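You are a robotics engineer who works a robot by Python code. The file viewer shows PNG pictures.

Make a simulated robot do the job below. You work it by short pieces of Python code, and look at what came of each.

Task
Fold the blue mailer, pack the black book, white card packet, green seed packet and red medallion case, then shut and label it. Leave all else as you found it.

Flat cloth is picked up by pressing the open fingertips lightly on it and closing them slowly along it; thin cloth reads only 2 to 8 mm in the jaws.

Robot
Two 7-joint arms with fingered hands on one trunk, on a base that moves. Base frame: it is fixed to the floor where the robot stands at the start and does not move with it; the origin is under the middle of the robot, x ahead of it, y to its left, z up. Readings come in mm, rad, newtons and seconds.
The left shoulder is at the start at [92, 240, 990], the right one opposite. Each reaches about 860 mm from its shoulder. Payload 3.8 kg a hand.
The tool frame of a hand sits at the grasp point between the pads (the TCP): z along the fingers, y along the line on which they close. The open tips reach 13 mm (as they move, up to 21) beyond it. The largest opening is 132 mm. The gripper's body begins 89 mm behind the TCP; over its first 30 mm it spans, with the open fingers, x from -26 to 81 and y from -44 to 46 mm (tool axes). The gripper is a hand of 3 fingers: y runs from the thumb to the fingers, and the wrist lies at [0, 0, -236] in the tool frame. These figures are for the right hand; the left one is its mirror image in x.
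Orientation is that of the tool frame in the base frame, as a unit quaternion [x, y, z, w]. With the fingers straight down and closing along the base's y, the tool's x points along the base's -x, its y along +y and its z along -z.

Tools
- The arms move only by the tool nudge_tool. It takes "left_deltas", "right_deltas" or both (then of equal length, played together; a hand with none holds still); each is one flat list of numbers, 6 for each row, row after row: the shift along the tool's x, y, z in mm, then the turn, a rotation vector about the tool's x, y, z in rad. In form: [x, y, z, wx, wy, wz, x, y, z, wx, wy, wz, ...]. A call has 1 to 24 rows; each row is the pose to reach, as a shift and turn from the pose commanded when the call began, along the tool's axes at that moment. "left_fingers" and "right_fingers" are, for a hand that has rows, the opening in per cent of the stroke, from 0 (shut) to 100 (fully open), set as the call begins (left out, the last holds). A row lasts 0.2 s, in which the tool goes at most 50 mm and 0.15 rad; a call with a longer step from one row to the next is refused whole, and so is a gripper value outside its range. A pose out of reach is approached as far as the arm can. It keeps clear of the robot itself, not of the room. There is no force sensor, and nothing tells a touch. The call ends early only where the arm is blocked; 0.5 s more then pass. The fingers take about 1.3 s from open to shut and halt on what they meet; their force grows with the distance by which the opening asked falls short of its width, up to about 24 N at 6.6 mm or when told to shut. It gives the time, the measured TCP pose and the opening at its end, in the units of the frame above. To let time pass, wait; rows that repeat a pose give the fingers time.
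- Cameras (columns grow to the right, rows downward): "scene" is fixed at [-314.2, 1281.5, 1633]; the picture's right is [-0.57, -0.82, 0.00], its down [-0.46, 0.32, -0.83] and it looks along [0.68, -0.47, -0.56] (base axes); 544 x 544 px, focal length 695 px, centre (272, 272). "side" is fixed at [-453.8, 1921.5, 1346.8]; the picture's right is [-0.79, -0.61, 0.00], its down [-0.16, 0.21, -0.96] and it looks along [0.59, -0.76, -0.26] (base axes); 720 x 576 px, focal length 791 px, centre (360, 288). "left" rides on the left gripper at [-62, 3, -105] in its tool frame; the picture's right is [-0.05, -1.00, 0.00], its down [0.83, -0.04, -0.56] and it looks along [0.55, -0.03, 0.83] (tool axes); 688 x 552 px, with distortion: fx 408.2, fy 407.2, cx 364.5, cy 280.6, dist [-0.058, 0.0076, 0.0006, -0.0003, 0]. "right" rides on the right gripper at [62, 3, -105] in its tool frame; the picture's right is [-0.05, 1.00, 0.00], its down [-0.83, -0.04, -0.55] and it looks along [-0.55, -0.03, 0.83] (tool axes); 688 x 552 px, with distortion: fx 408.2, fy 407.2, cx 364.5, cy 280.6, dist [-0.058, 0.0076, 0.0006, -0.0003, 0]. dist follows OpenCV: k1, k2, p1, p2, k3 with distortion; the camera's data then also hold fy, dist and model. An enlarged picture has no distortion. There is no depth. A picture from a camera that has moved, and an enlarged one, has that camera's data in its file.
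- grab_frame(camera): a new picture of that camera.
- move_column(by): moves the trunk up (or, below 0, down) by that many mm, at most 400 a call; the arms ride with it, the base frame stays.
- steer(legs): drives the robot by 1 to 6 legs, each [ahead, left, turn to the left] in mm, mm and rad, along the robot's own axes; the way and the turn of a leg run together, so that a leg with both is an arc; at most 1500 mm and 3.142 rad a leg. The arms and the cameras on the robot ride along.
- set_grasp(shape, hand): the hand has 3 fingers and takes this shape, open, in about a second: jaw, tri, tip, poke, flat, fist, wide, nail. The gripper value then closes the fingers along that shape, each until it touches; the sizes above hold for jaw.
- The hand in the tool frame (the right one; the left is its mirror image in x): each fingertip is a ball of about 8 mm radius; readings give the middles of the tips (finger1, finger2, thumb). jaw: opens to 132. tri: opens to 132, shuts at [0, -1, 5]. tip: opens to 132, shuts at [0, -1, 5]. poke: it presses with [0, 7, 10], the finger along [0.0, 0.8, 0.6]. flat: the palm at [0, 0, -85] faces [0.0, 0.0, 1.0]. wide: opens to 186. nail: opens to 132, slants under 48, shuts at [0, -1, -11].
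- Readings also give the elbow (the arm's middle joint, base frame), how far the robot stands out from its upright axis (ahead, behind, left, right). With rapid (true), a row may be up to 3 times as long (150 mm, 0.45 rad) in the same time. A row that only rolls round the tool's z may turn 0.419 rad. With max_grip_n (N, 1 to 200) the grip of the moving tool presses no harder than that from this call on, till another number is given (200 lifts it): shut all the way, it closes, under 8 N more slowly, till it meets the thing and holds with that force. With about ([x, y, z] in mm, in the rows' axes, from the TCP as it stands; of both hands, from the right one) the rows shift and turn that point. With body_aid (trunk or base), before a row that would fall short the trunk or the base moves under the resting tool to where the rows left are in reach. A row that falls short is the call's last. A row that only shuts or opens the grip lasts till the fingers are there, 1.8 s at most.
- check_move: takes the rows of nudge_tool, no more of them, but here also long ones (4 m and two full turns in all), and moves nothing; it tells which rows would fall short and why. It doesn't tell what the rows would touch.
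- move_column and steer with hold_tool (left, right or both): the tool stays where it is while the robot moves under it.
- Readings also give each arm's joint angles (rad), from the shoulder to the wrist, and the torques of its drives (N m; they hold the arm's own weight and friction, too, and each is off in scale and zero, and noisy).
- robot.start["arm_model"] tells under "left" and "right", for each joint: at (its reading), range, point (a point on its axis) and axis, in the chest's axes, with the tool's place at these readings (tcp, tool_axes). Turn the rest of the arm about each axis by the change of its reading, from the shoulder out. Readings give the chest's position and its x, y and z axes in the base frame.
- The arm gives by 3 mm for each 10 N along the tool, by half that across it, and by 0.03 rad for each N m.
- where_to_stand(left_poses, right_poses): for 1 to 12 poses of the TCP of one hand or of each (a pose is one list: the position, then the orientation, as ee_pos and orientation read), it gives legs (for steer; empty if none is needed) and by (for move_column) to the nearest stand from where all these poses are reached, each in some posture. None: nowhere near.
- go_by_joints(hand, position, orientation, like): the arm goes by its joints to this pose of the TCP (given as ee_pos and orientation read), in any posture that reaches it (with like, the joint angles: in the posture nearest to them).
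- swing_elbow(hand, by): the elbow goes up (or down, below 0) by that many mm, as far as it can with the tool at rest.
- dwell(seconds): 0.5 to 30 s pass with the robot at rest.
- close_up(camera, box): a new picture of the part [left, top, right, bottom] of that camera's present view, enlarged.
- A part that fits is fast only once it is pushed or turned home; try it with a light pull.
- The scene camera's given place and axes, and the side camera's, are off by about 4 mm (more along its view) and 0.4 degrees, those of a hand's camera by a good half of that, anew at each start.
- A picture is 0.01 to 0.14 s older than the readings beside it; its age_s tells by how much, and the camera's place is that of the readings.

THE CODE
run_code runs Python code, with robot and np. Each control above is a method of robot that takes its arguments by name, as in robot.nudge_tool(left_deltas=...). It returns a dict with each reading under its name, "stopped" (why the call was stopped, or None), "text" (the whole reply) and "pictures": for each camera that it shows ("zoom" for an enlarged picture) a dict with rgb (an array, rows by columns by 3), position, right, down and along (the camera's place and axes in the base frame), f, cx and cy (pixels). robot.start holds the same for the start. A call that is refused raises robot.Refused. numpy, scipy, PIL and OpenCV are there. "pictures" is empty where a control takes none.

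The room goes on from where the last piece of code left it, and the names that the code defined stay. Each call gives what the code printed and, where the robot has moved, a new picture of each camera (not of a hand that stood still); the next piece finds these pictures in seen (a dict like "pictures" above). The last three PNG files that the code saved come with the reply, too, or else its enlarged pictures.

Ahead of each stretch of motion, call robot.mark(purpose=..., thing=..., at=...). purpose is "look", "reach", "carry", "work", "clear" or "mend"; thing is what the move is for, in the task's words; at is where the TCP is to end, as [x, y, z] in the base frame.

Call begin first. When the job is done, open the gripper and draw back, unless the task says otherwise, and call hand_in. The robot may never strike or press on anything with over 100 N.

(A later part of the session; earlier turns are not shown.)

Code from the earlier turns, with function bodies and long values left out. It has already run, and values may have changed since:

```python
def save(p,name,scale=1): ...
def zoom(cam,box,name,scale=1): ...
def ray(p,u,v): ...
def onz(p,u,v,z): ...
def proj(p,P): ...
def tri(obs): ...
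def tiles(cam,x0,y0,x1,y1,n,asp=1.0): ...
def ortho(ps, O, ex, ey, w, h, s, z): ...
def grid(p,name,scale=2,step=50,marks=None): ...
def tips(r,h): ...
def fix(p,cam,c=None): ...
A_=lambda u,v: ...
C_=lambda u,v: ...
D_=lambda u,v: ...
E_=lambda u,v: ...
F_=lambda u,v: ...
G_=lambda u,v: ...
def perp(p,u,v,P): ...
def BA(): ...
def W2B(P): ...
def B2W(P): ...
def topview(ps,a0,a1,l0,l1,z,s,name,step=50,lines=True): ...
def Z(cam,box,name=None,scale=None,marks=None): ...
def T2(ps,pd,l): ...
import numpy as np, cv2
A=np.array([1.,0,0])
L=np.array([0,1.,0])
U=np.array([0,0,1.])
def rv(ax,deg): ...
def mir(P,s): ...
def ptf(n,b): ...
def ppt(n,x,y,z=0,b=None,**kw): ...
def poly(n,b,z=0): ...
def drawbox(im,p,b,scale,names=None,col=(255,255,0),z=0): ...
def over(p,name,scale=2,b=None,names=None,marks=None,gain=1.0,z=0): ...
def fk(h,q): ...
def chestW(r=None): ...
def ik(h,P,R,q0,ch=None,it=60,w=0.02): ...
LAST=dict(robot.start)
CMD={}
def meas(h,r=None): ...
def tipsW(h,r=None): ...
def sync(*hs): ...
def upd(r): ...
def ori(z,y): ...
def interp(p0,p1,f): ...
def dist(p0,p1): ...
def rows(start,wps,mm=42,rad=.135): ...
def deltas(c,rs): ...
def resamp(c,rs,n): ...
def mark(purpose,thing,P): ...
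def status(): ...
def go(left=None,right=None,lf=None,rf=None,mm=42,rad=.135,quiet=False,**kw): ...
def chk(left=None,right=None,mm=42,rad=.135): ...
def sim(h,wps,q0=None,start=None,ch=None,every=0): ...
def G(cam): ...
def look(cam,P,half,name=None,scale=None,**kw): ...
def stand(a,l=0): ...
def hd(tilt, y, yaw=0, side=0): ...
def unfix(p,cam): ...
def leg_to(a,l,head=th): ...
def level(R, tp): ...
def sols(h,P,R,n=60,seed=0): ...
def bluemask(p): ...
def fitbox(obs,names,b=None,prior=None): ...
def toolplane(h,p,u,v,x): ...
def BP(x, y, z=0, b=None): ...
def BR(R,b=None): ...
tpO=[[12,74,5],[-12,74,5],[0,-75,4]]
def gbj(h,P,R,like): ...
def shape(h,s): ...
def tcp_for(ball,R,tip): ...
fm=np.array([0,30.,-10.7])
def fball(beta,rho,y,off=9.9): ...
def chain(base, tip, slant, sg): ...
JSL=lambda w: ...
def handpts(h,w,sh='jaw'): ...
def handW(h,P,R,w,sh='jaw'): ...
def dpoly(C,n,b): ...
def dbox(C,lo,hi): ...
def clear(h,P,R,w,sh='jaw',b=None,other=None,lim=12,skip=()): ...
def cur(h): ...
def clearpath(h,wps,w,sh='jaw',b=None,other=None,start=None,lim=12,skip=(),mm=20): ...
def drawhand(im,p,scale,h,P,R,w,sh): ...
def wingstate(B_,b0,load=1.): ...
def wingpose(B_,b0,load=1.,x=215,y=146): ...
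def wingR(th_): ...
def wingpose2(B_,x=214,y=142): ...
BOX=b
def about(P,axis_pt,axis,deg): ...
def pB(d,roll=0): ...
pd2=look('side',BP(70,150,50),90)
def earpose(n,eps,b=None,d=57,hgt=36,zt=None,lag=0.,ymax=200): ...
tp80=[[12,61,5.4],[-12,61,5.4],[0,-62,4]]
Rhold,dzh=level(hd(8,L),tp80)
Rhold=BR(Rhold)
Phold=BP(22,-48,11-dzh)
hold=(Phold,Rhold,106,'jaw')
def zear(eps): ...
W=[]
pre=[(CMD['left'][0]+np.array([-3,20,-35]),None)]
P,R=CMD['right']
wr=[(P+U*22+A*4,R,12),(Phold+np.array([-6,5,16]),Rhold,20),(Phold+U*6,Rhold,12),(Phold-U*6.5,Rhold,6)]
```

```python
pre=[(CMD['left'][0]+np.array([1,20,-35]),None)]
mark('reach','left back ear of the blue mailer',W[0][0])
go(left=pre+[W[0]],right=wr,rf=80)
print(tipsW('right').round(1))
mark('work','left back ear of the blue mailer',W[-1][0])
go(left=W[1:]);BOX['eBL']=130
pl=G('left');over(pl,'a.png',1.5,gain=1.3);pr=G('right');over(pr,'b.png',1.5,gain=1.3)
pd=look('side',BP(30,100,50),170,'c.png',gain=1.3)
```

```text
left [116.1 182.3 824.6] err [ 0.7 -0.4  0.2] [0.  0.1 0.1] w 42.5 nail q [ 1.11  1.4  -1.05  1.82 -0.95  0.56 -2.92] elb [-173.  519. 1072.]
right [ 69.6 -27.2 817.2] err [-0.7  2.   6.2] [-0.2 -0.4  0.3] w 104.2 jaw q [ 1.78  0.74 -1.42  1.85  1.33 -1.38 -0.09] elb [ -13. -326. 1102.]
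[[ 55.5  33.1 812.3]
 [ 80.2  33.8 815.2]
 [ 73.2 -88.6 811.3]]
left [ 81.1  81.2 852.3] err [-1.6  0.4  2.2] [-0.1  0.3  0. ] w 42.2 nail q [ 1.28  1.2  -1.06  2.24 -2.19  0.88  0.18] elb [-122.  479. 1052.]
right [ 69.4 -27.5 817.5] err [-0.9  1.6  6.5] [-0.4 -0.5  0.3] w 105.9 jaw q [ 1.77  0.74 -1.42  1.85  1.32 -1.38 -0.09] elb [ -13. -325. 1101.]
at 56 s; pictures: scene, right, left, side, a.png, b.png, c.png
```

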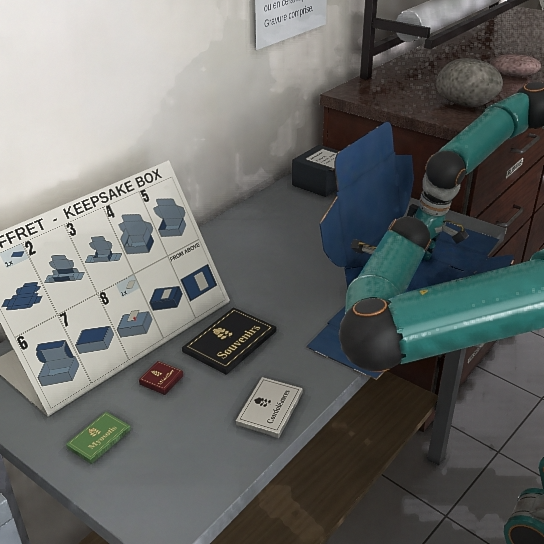

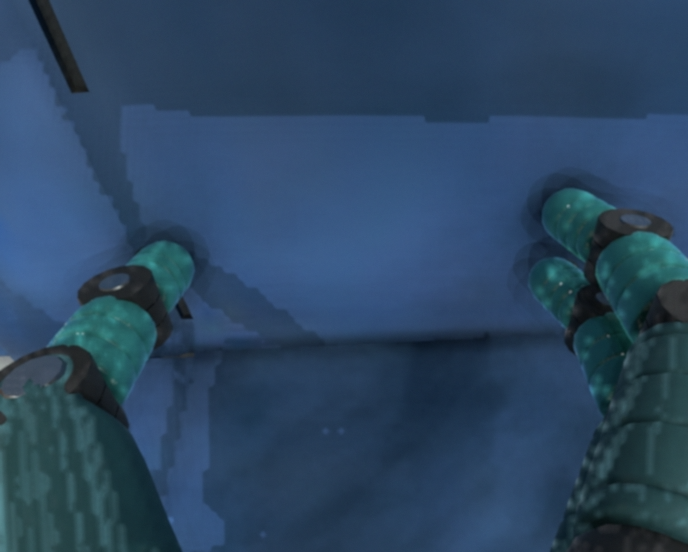

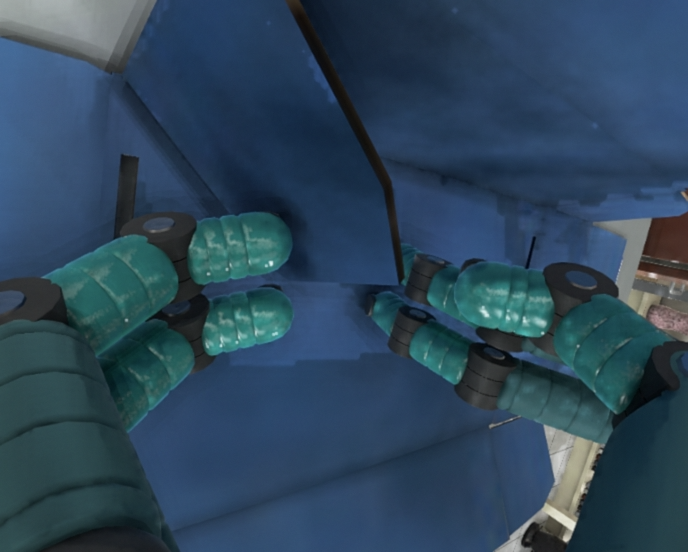

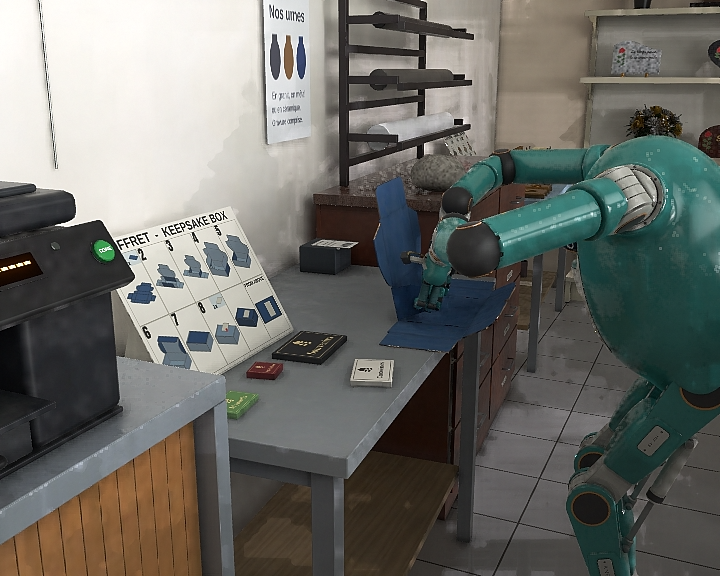

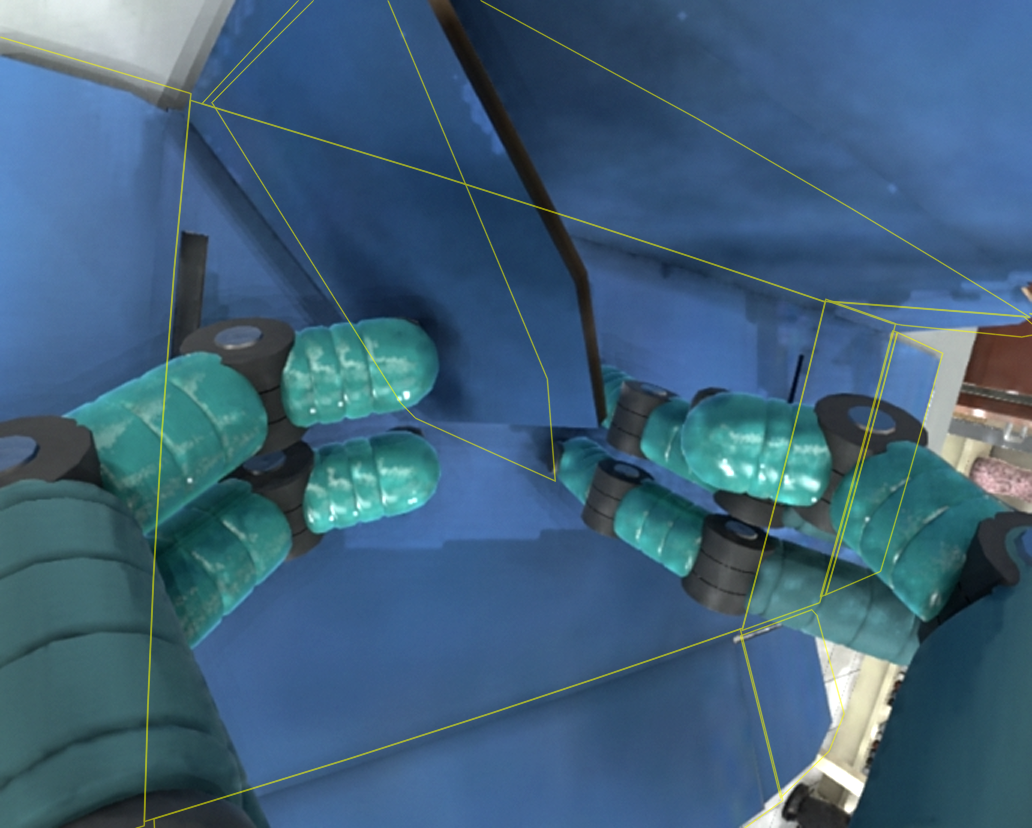

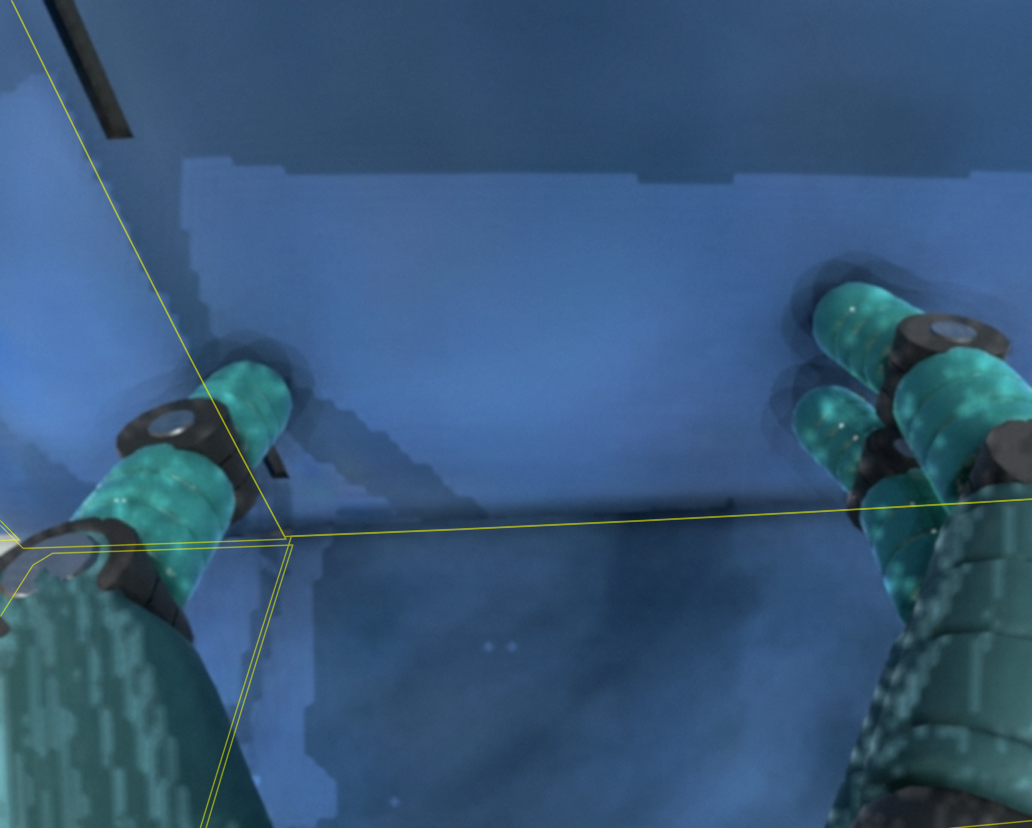

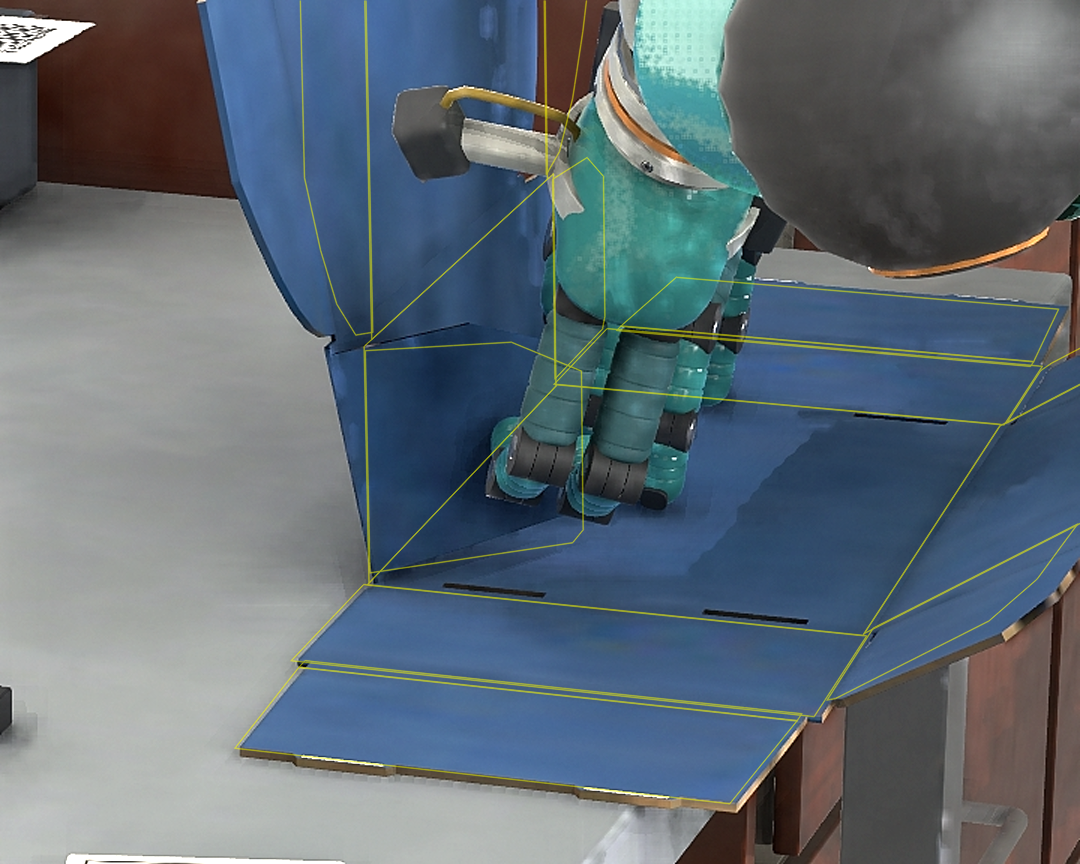

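```python
b=fitbox([(pd,1.5,327,346,'B',(156.7,121,0)),(pd,1.5,470,323,'eBL',(151.4,170.3,0)),(pl,1.5,582,280,'eBL',(151.4,170.3,0)),(pl,1.5,602,420,'eBL',(138.8,194.8,0)),(pd,1.5,238,749,'IL',(73,284.2,1.4)),(pd,1.5,737,804,'IL',(-73,284.2,1.4)),(pr,1.5,120,137,'base',(-25.3,-116.6,1.4)),(pr,1.5,281,477,'base',(57.8,-116.6,1.4)),(pd,1.5,1006,636,'eFL',(-138.8,194.8,0))],['B','eBL','a','l','yaw','F'])
BOX.update({k:b[k] for k in ('a','l','yaw','F')})
Wb=[earpose('eBL',e_,zt=zear(110),lag=0)[0:2] for e_ in (110,90)]
Rl=CMD['left'][1]
w=[(tcp_for(ppt('eBL',115,177,-9.7,eBL=e_),Rl,fm),Rl,20) for e_ in (110,92,78)]
print([clear('left',P,R,43,'nail',dict(BOX,eBL=95),lim=5) for P,R,_ in w])
mark('clear','left back ear of the blue mailer',w[-1][0])
go(left=w);BOX['eBL']=96
pl=G('left');over(pl,'a.png',1.5,gain=1.3)
pd=look('side',BP(30,100,50),170,'b.png',gain=1.3)
```

```text
{'B': 77.1, 'eBL': 133.0, 'a': 43.3, 'l': 20.1, 'yaw': 2.0, 'F': 28.9} res [1.5 0.2 1.  1.2 1.  0.4 0.7 0.8 0.9]
[['eBL:f2d -8'], ['eBL:f2T 0'], []]
left [ 74.3 132.7 849.6] err [ 0.4 -0.7 -0.4] [-0.2  0.  -0.3] w 42.7 nail q [ 1.2   1.38 -1.04  2.26 -2.09  0.74  0.06] elb [-163.  513. 1082.]
right [ 69.5 -27.6 817.1] err [-0.8  1.6  6.1] [-0.4 -0.5  0.3] w 105.1 jaw q [ 1.77  0.74 -1.42  1.85  1.32 -1.38 -0.09] elb [ -13. -325. 1101.]
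at 58 s; pictures: scene, left, side, a.png, b.png
```

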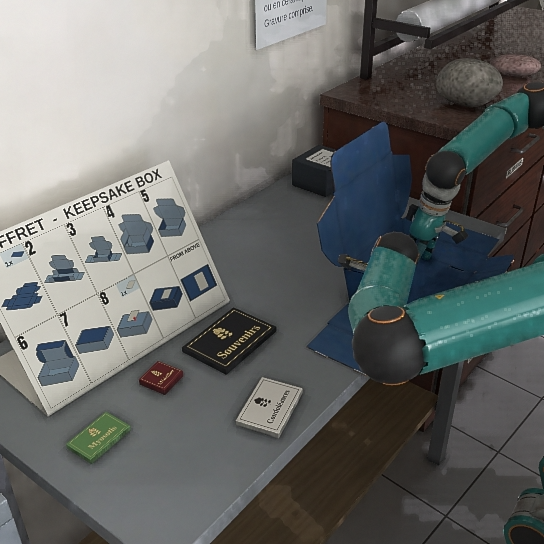

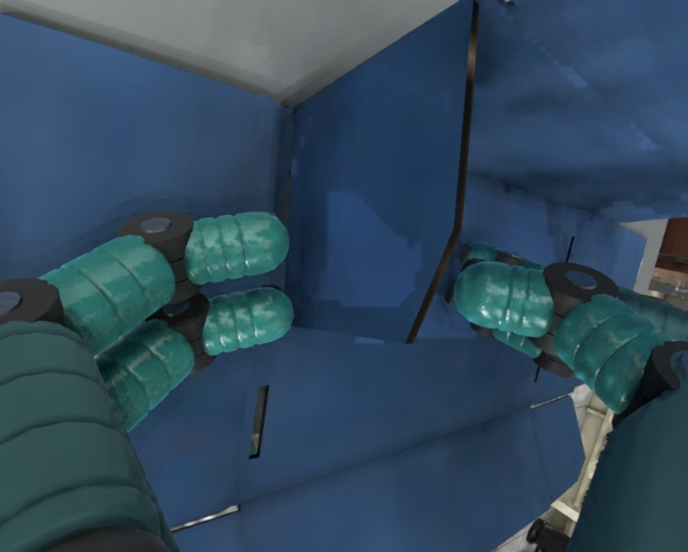

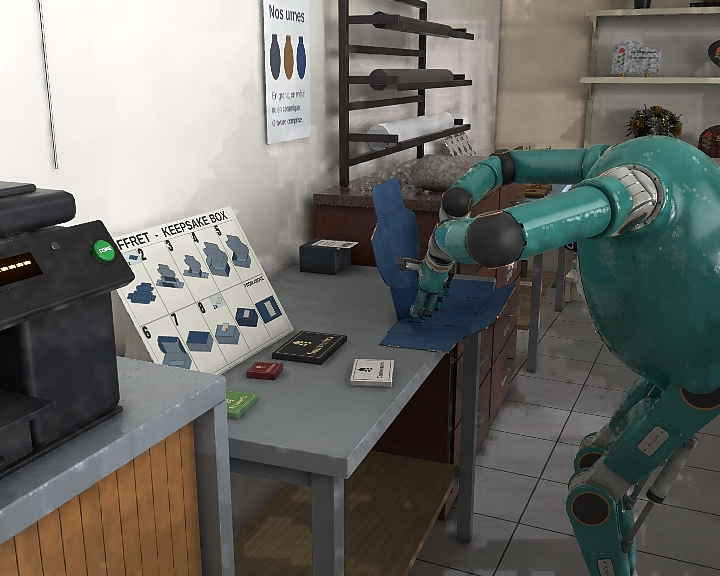

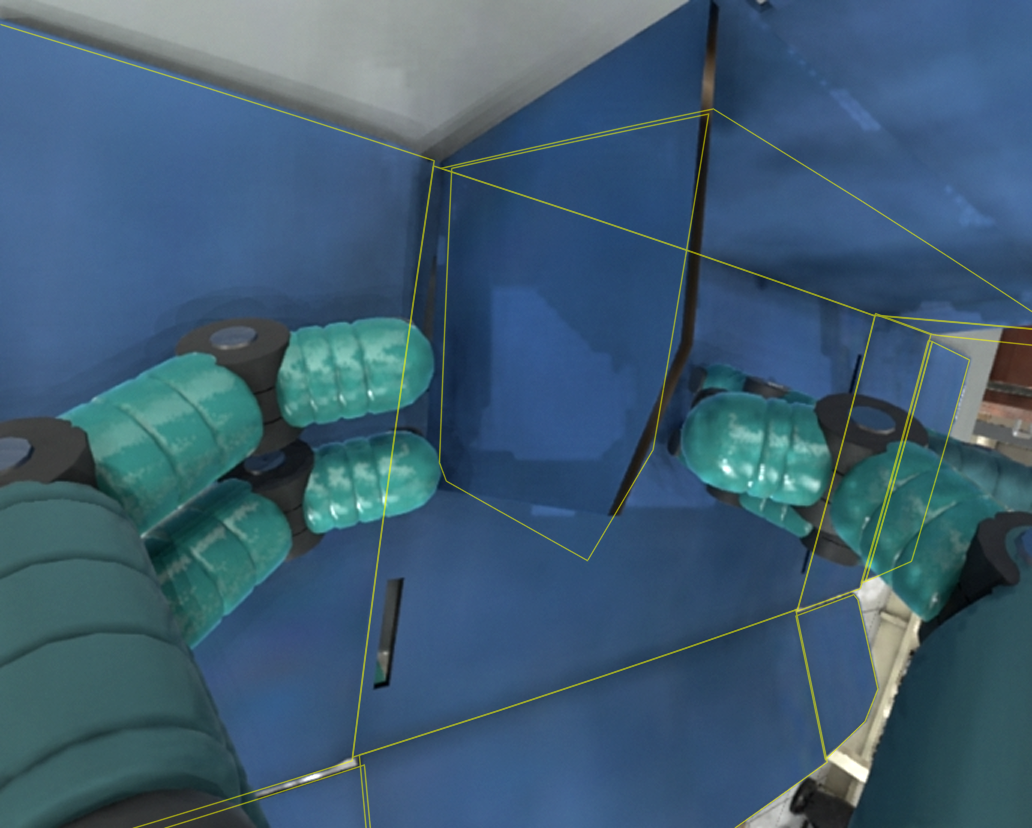

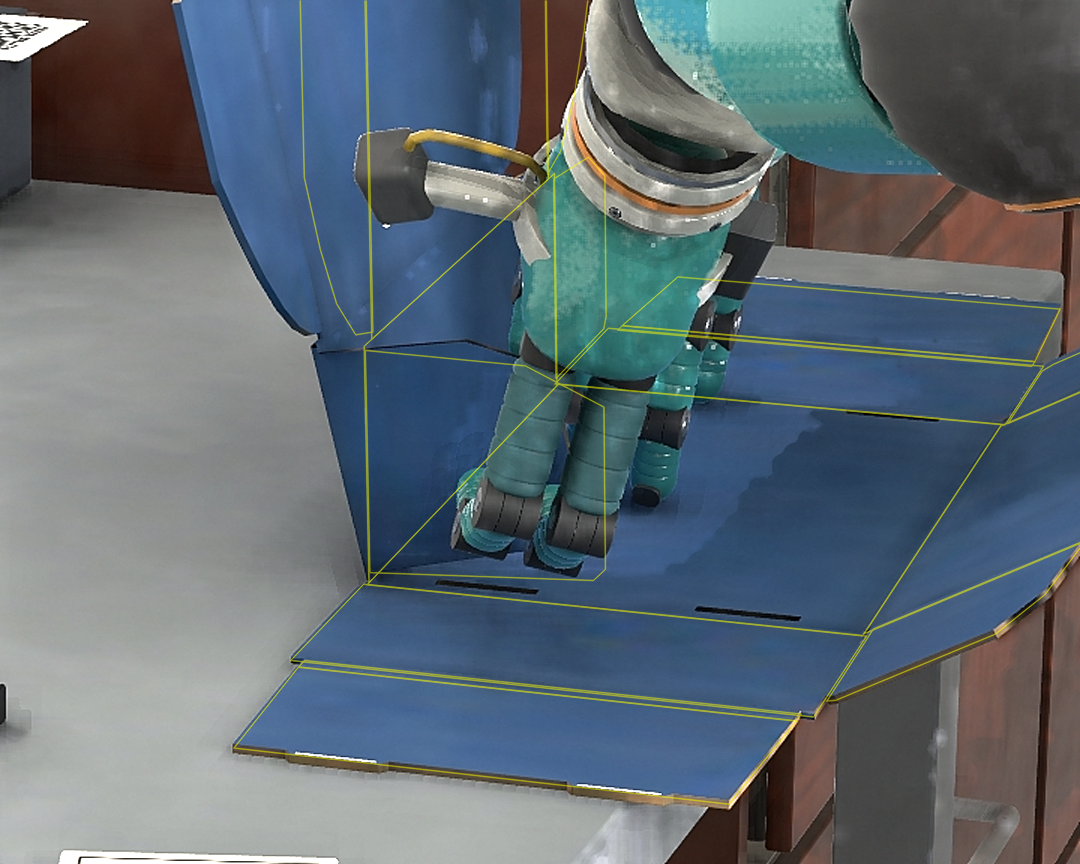

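```python
b=fitbox([(pd,1.5,314,347,'B',(156.7,121,0)),(pd,1.5,468,340,'eBL',(151.4,170.3,0)),(pl,1.5,686,348,'eBL',(151.4,170.3,0)),(pl,1.5,615,513,'eBL',(138.8,194.8,0)),(pl,1.5,714,5,'B',(156.7,121,0)),(pd,1.5,178,3,'wL',(280.7,181,0))],['B','eBL','lid'])
BOX=b
upd(robot.dwell(seconds=4))
pd=look('side',BP(50,100,120),230,'a.png',gain=1.3);pl=G('left');over(pl,'b.png',1.5,gain=1.3)
```

```text
{'B': 75.7, 'eBL': 87.6, 'lid': 2.1} res [0.6 0.3 0.6 0.8 1.9 0.2]
at 62 s; pictures: scene, side, a.png, b.png
```

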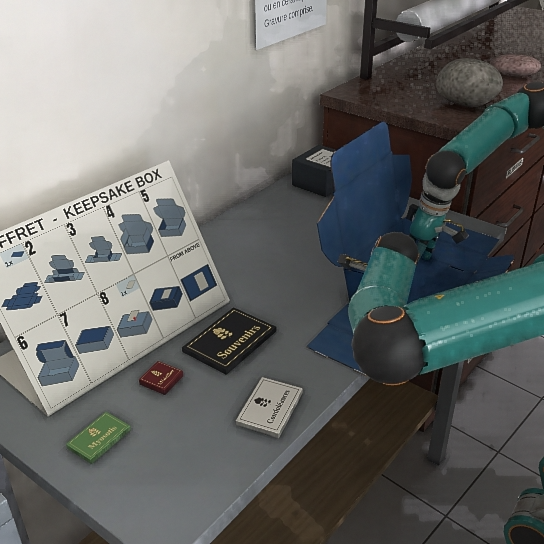

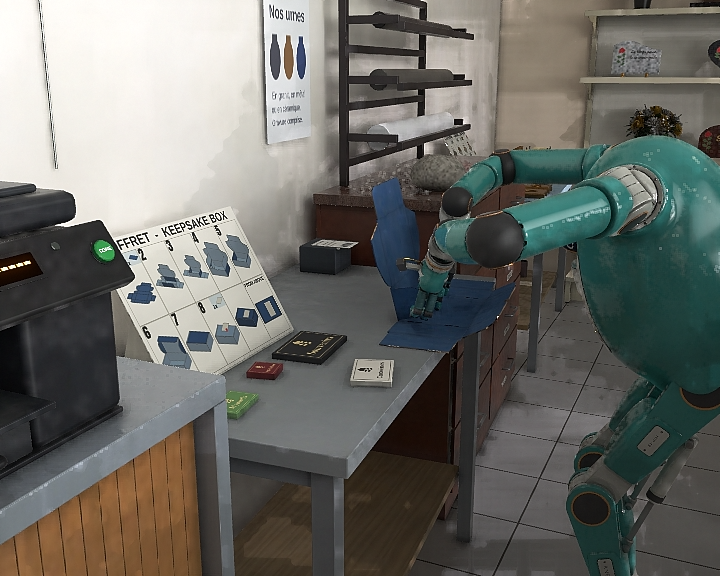

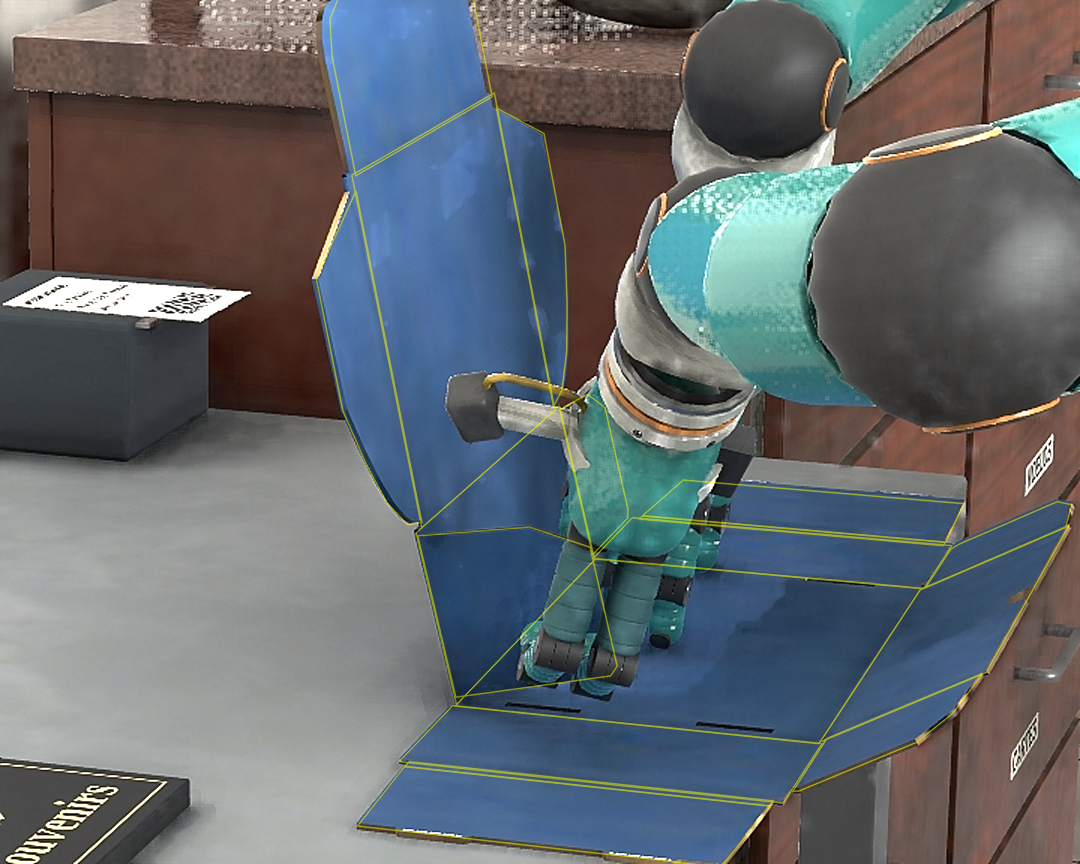

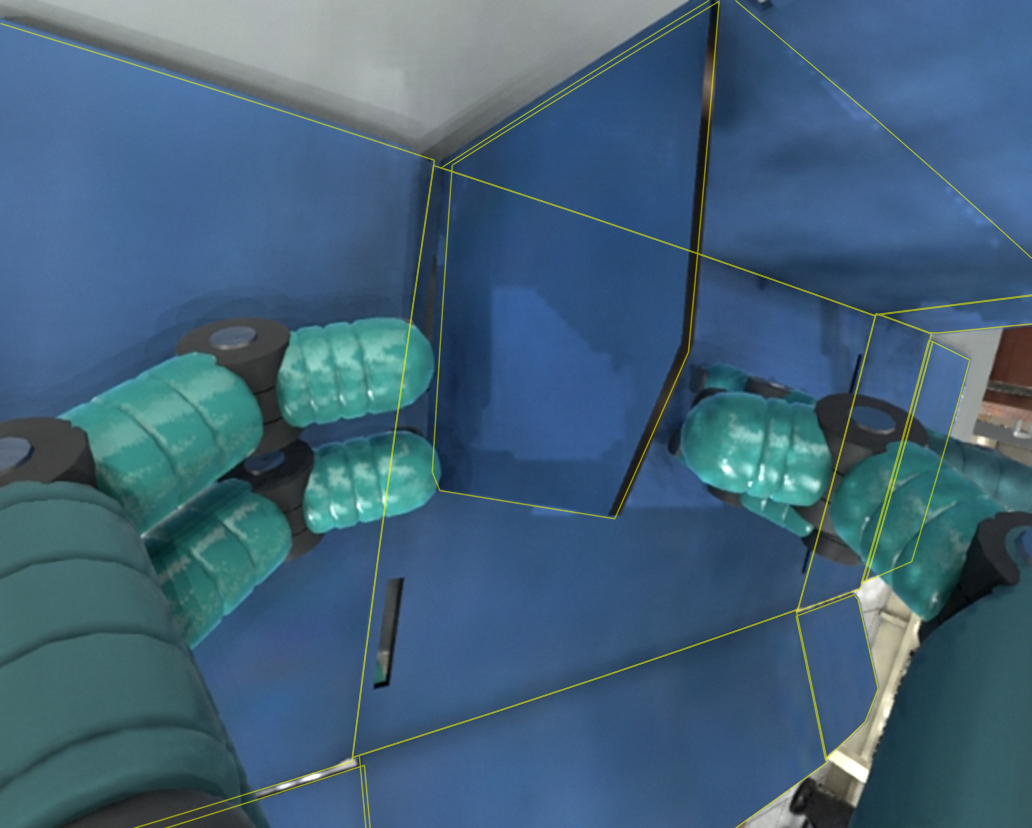

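```python
P,R=CMD['left'];mid=np.array([0,-.5,-11.])
R_,t_=ptf('eBL',BOX);print(((P+R@mid-t_)@R_).round(1),((tipsW('left')-t_)@R_).round(1))
tgt=ppt('eBL',121,171,0,eBL=91)
P1=tgt-R@mid;print(P1-P)
hb=ppt('base',79.2,0);axB=-BR(np.eye(3))[:,1]
mark('work','back wall of the blue mailer',about(tgt,hb,axB,14.5)-R@mid)
go(left=[(P1,R,8)],lf=0,max_grip_n=5,quiet=True)
go(left=[(P1,R),(P1,R)],quiet=True);print(LAST['left_grip_width'],LAST['left_fingertips'])
w=[(about(tgt,hb,axB,d)-rv(axB,d*.6)@R@mid,rv(axB,d*.6)@R,6) for d in (7,14.5)]
go(left=w);BOX.update(B=90,eBL=91,lid=0)
pd=look('side',BP(50,100,100),200,'a.png',gain=1.3);pl=G('left');over(pl,'b.png',1.5,gain=1.3)
```

```text
[121.7 180.9   5.1] [[107.5 170.6 -22.1]
 [ 97.7 190.6 -13.8]
 [141.2 181.6  30. ]]
[ 9.48965192  1.95795287 -3.11027192]
8.6 [[-12.1, 7.4, -11.3], [11.3, 12.9, -10.9], [0.1, -17.1, -11.5]]
left [ 71.9 134.8 835.9] err [-0.7 -0.2 -0.2] [ 0.2 -0.2 -0.1] w 8.0 nail q [ 1.07  1.36 -1.02  2.32 -2.45  0.71  0.2 ] elb [-176.  517. 1057.]
right [ 70.1 -28.1 817.4] err [-0.3  1.   6.4] [-0.3 -0.6  0.3] w 104.8 jaw q [ 1.77  0.74 -1.42  1.85  1.32 -1.38 -0.09] elb [ -13. -325. 1102.]
at 65 s; pictures: scene, left, side, a.png, b.png
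```

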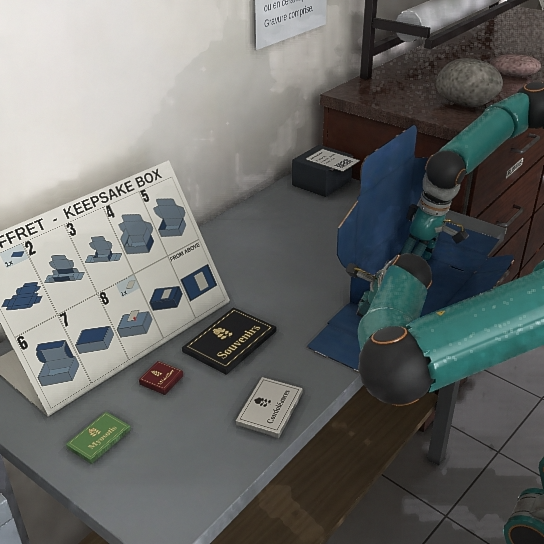

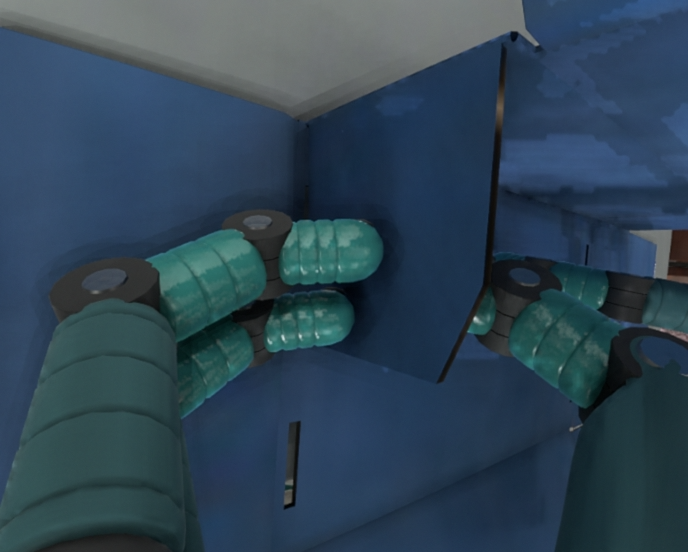

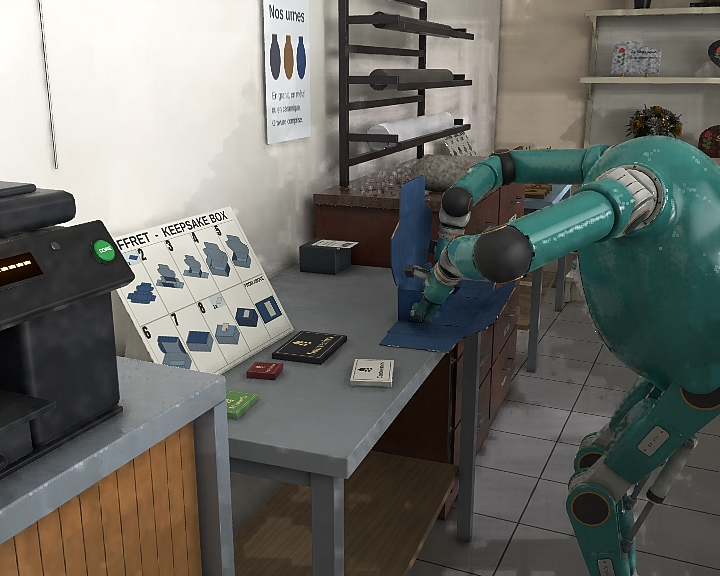

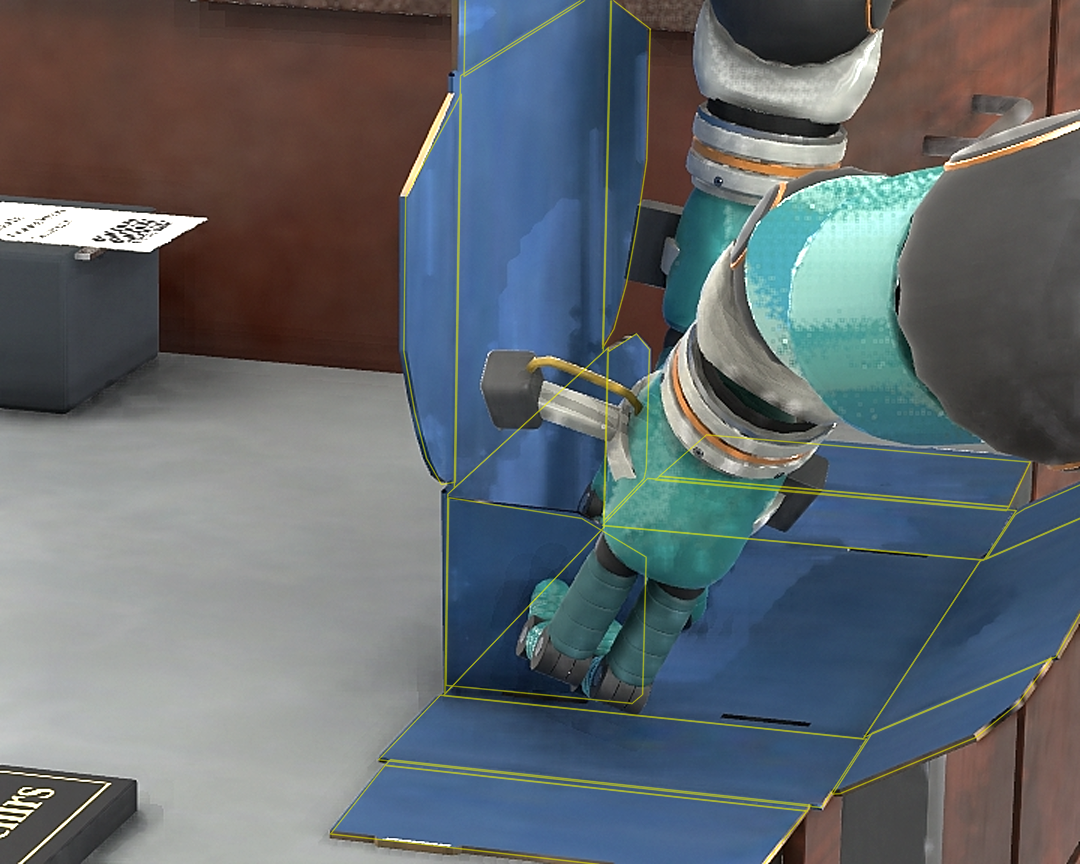

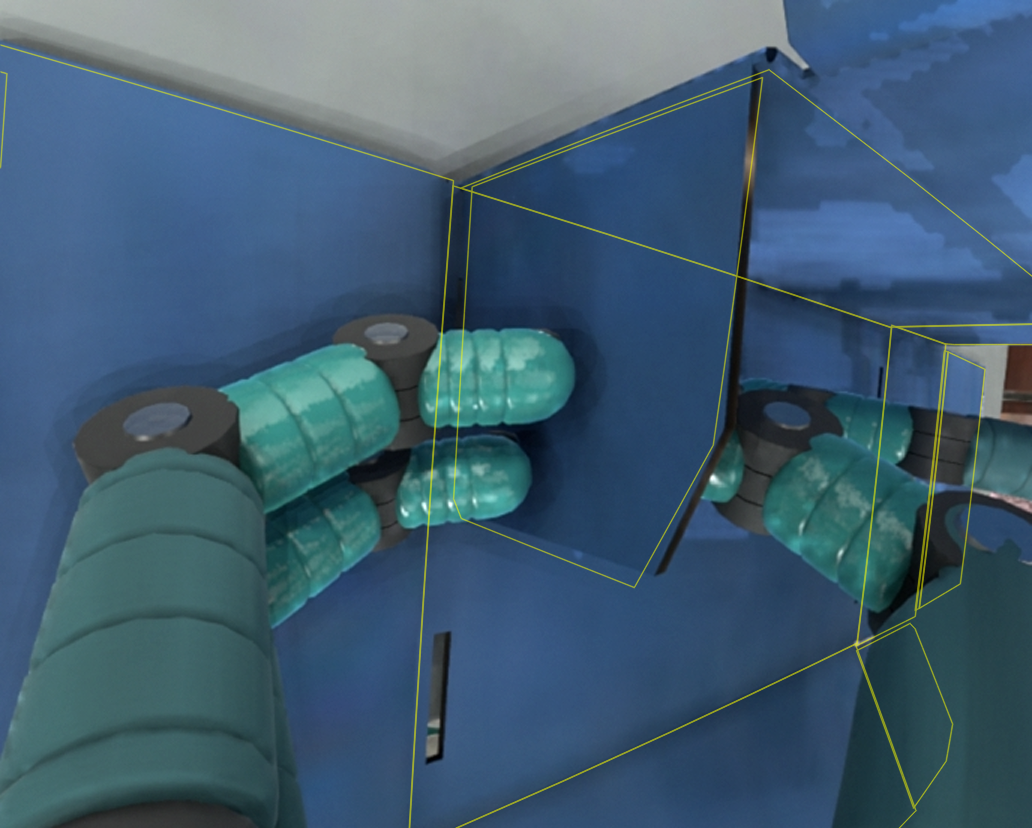

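```python
BOX.update(B=89,eBL=93)
P,R=CMD['left']
w=[(P+np.array([-2,0,1]),R,2),(P+np.array([-6,1,3]),R,3),(P+np.array([-45,4,22]),R,15),(P+np.array([-62,0,52]),R,20)]
clearpath('left',w,43,'nail',lim=6,other=cur('right'))
mark('clear','left back ear of the blue mailer',w[-1][0])
go(left=w,lf=33,max_grip_n=200)
mark('reach','front wall of the blue mailer',w[-1][0]-A*95)
cr=CMD['right'];m0=meas('right')[0]
r=upd(robot.steer(legs=[[-95.,0.,0.]],hold_tool='right'));sync('left');status()
print(B2W([*LAST['robot x, y, heading'][:2],0]),LAST['robot x, y, heading'],meas('right')[0]-m0,tipsW('right').round(1),LAST['right_joint torques'])
pd=look('side',BP(0,100,80),200,'a.png',gain=1.3);pl=G('left');over(pl,'b.png',1.5,gain=1.3)
```

```text
[ 71. 135. 837.] ['SL:f2m 1', 'table:f2m 4']
   [ 67. 136. 839.] ['SL:f2m 3', 'table:f2m 6']
SHORT clock: 67.8
left_ee_pos: [423.5, 490.6, 869.9]
left_orientation: [-0.248, 0.885, -0.265, 0.292]
left_grip_width: 42.7
left_shape: nail
left_fingertips: [[-12.1, 29.4, -10.4], [12.4, 30.7, -9.7], [-0.1, -31.3, -12.5]]
left_joint angles: [0.546, 1.07, -0.298, 2.508, -2.288, 1.15, -0.164]
left_joint torques: [5.42, 5.38, 4.67, 2.01, -0.33, -0.85, -0.02]
left_elbow: [63.3, 760.8, 945.1]
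left hand out of reach, approached as far as the arm can: row 8 (row 8: joint 4 at its end (1 is at the shoulder); short by 4.0 mm and 0.0 rad)
right_ee_pos: [517.7, 344.2, 817.5]
right_orientation: [-0.168, 0.983,
left [ 22.2 139.3 869.9] err [ 11.6   4.4 -18.2] [ 0.  -0.  -0.3] w 42.7 nail q [ 0.55  1.07 -0.3   2.51 -2.29  1.15 -0.16] elb [-245.  502.  945.]
right [ 70.1 -28.1 817.5] err [-0.2  1.1  6.5] [-0.6 -0.4  0.2] w 105.0 jaw q [ 1.77  0.74 -1.42  1.85  1.32 -1.38 -0.09] elb [ -15. -325. 1102.]
Traceback (most recent call last):
  File "code62", line 7, in <module>
    go(left=w,lf=33,max_grip_n=200)
    ~~^^^^^^^^^^^^^^^^^^^^^^^^^^^^^
RuntimeError: move fell short
at 68 s; pictures: scene, left, side
```

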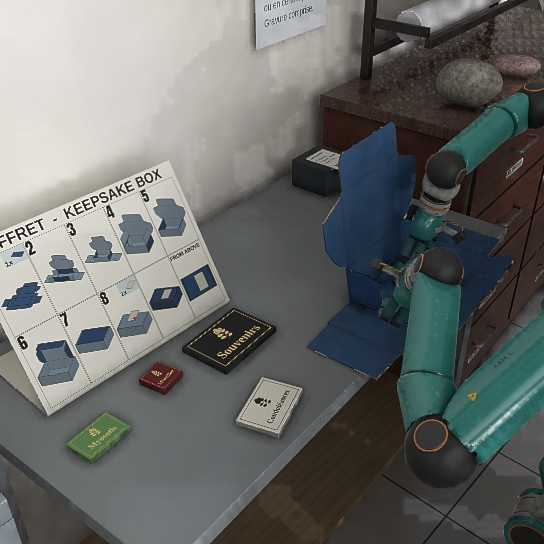

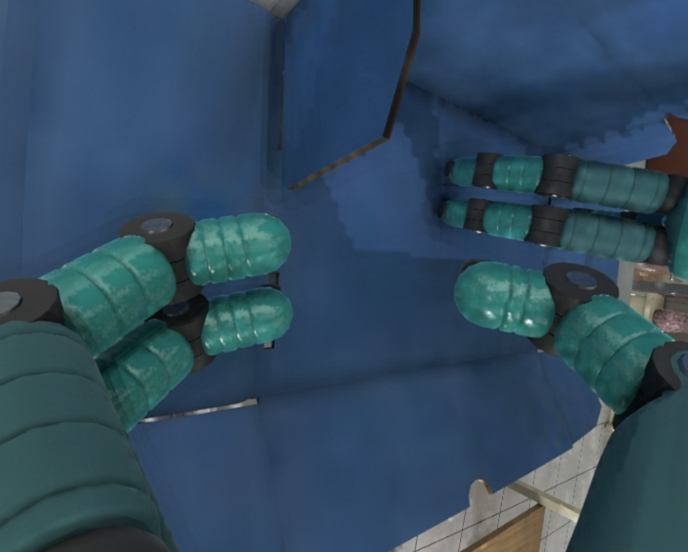

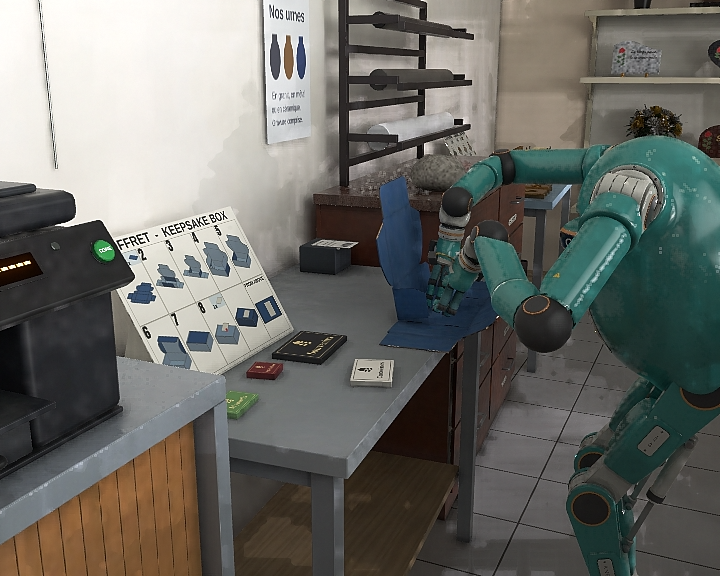

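```python
sync('left')
pd=look('side',BP(50,100,100),200,'a.png',gain=1.3);pl=G('left');over(pl,'b.png',1.5,gain=1.3)
ps=look('scene',BP(50,100,100),200,'c.png',gain=1.3)
```

```text
at 68 s; pictures: a.png, b.png, c.png
```

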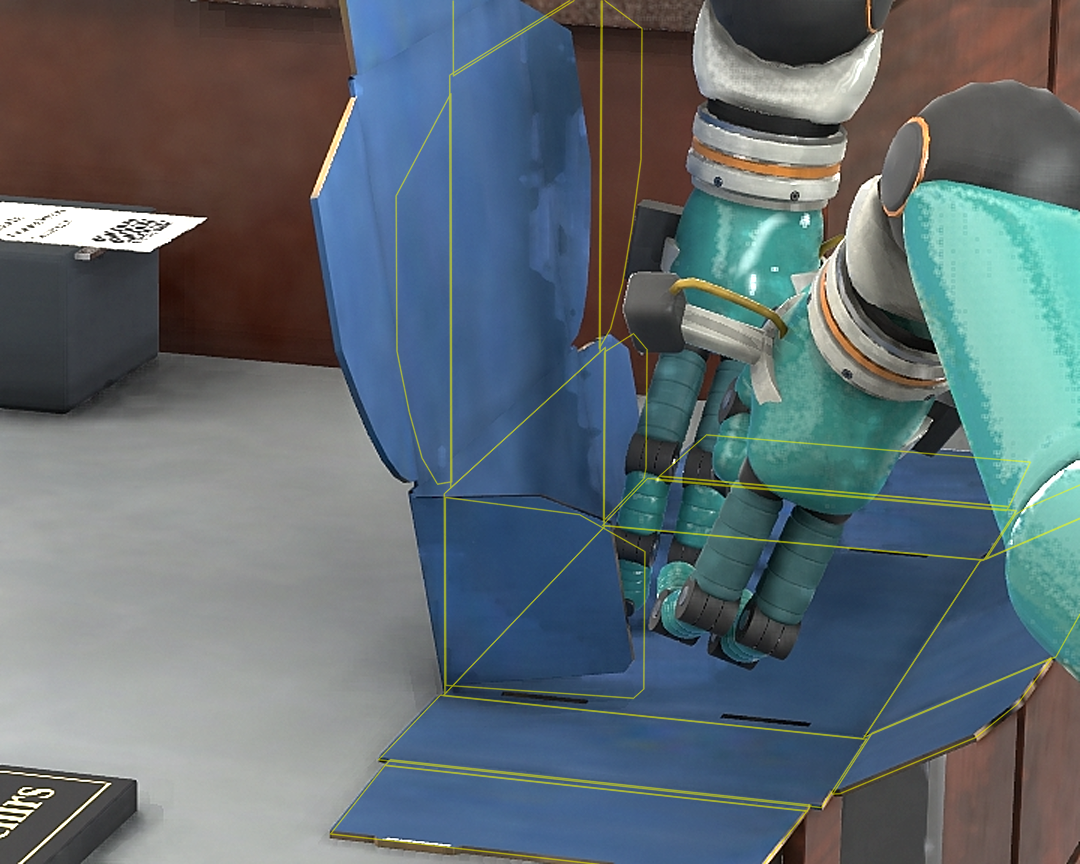

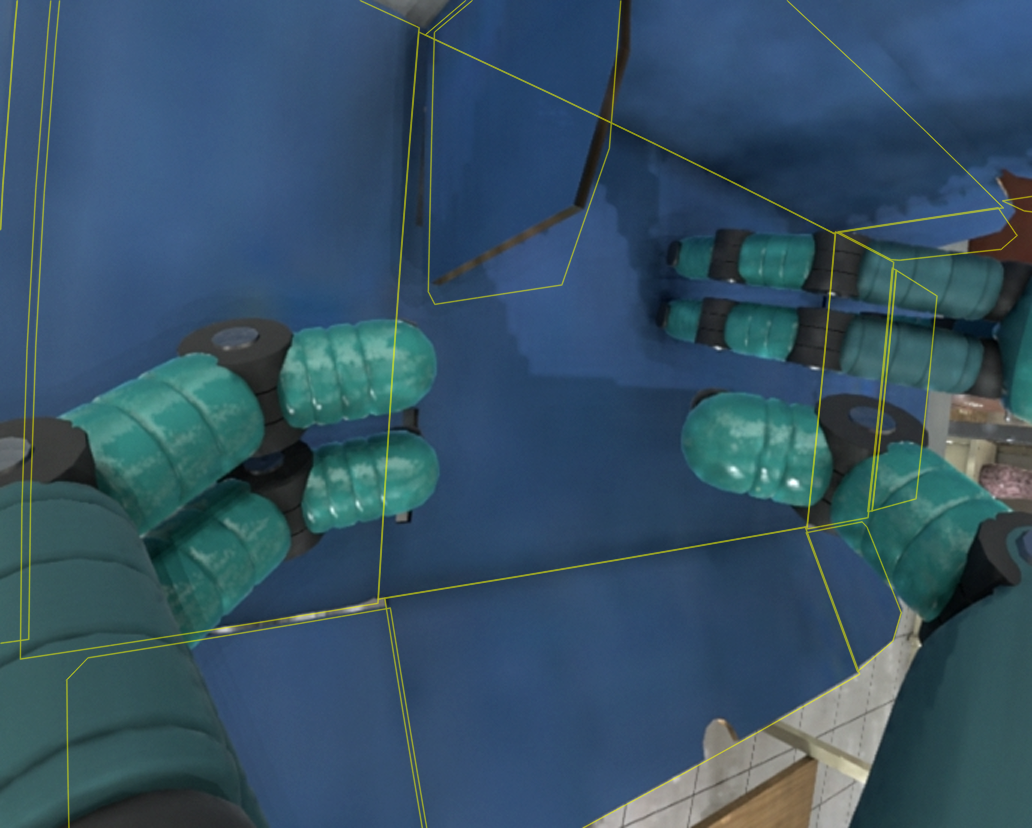

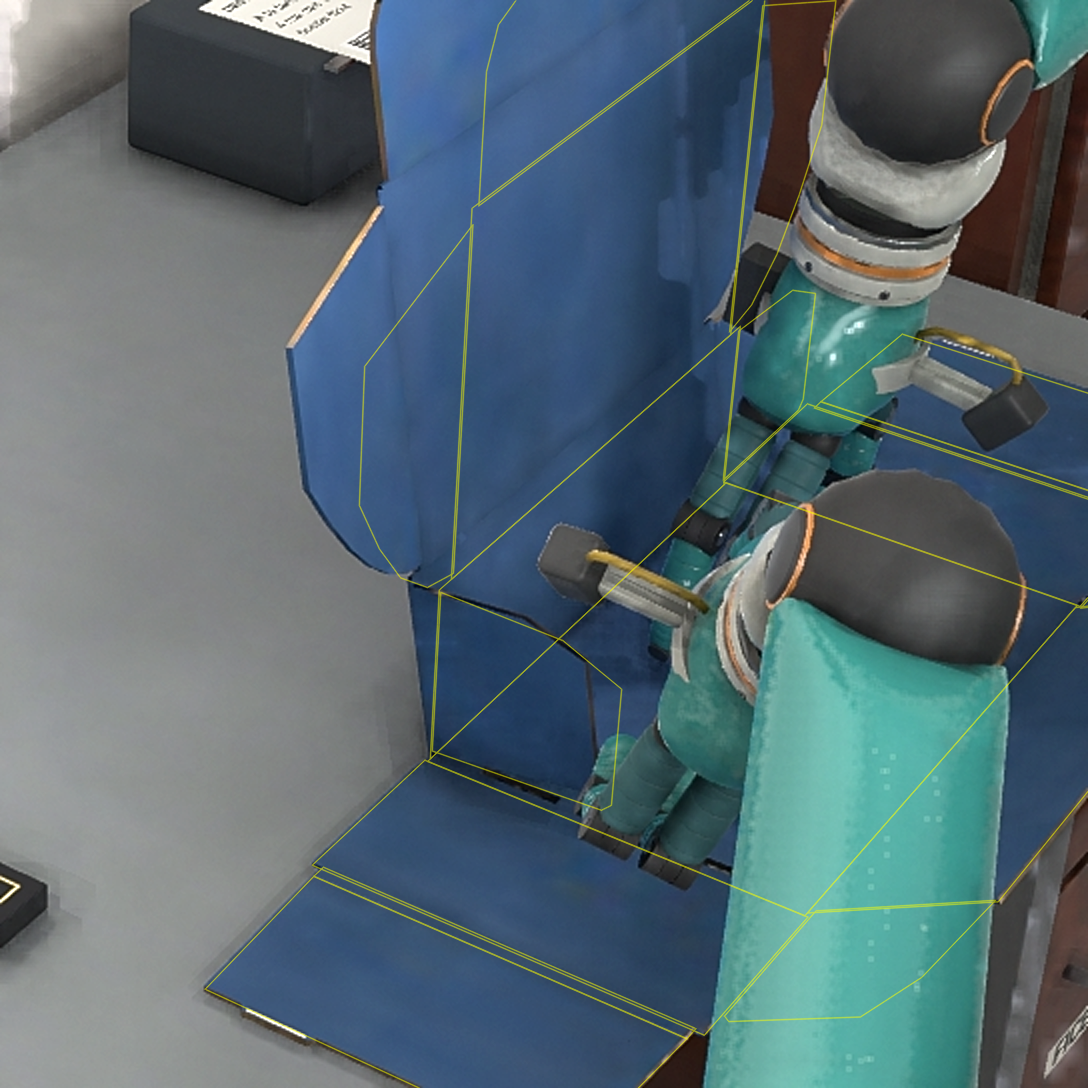

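```python
BOX=fitbox([(pd,1.5,413,493,'B',(156.7,121,0)),(pd,1.5,541,495,'eBL',(151.4,170.3,0)),(pl,1.5,580,207,'eBL',(138.8,194.8,0)),(ps,2,588,661,'eBL',(138.8,194.8,0)),(ps,2,291,347,'wL',(280.7,181,0))],['B','eBL','lid'])
mark('reach','front wall of the blue mailer',meas('left')[0])
m0=meas('right')[0];m1=meas('left')[0]
r=upd(robot.steer(legs=[[-95.,0.,0.]],hold_tool='both'));sync('left');status()
print(B2W([*LAST['robot x, y, heading'][:2],0]),LAST['robot x, y, heading'],meas('right')[0]-m0,meas('left')[0]-m1,tipsW('right').round(1),LAST['right_joint torques'])
pd=look('side',BP(0,100,80),200,'a.png',gain=1.3);pl=G('left');over(pl,'b.png',1.5,gain=1.3)
```

```text
{'B': 79.2, 'eBL': 87.6, 'lid': 2.1} res [1.2 0.4 0.7 0.3 0.2]
left [ 22.1 138.5 869.3] err [0. 0. 0.] [0. 0. 0.] w 42.7 nail q [ 0.77  1.   -0.38  2.18 -2.17  1.11 -0.33] elb [-285.  477.  944.]
right [ 70.3 -28.2 817.4] err [0.  0.9 6.4] [-0.5 -0.3  0.1] w 105.6 jaw q [ 1.78  0.65 -1.39  1.45  1.39 -1.35 -0.4 ] elb [-100. -294. 1096.]
[-490.44086238   -2.45163319    0.        ] [-26.3, 206.7, 0.29] [ 0.25829267 -0.18244149 -0.1       ] [-0.13549349 -0.79475878 -0.6       ] [[ 56.5  32.3 811.6]
 [ 81.1  32.7 815.1]
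 [ 73.5 -90.3 812.7]] [9.48, 4.21, 2.88, 0.47, -0.13, 0.51, -0.19]
at 70 s; pictures: scene, side, a.png, b.png
```

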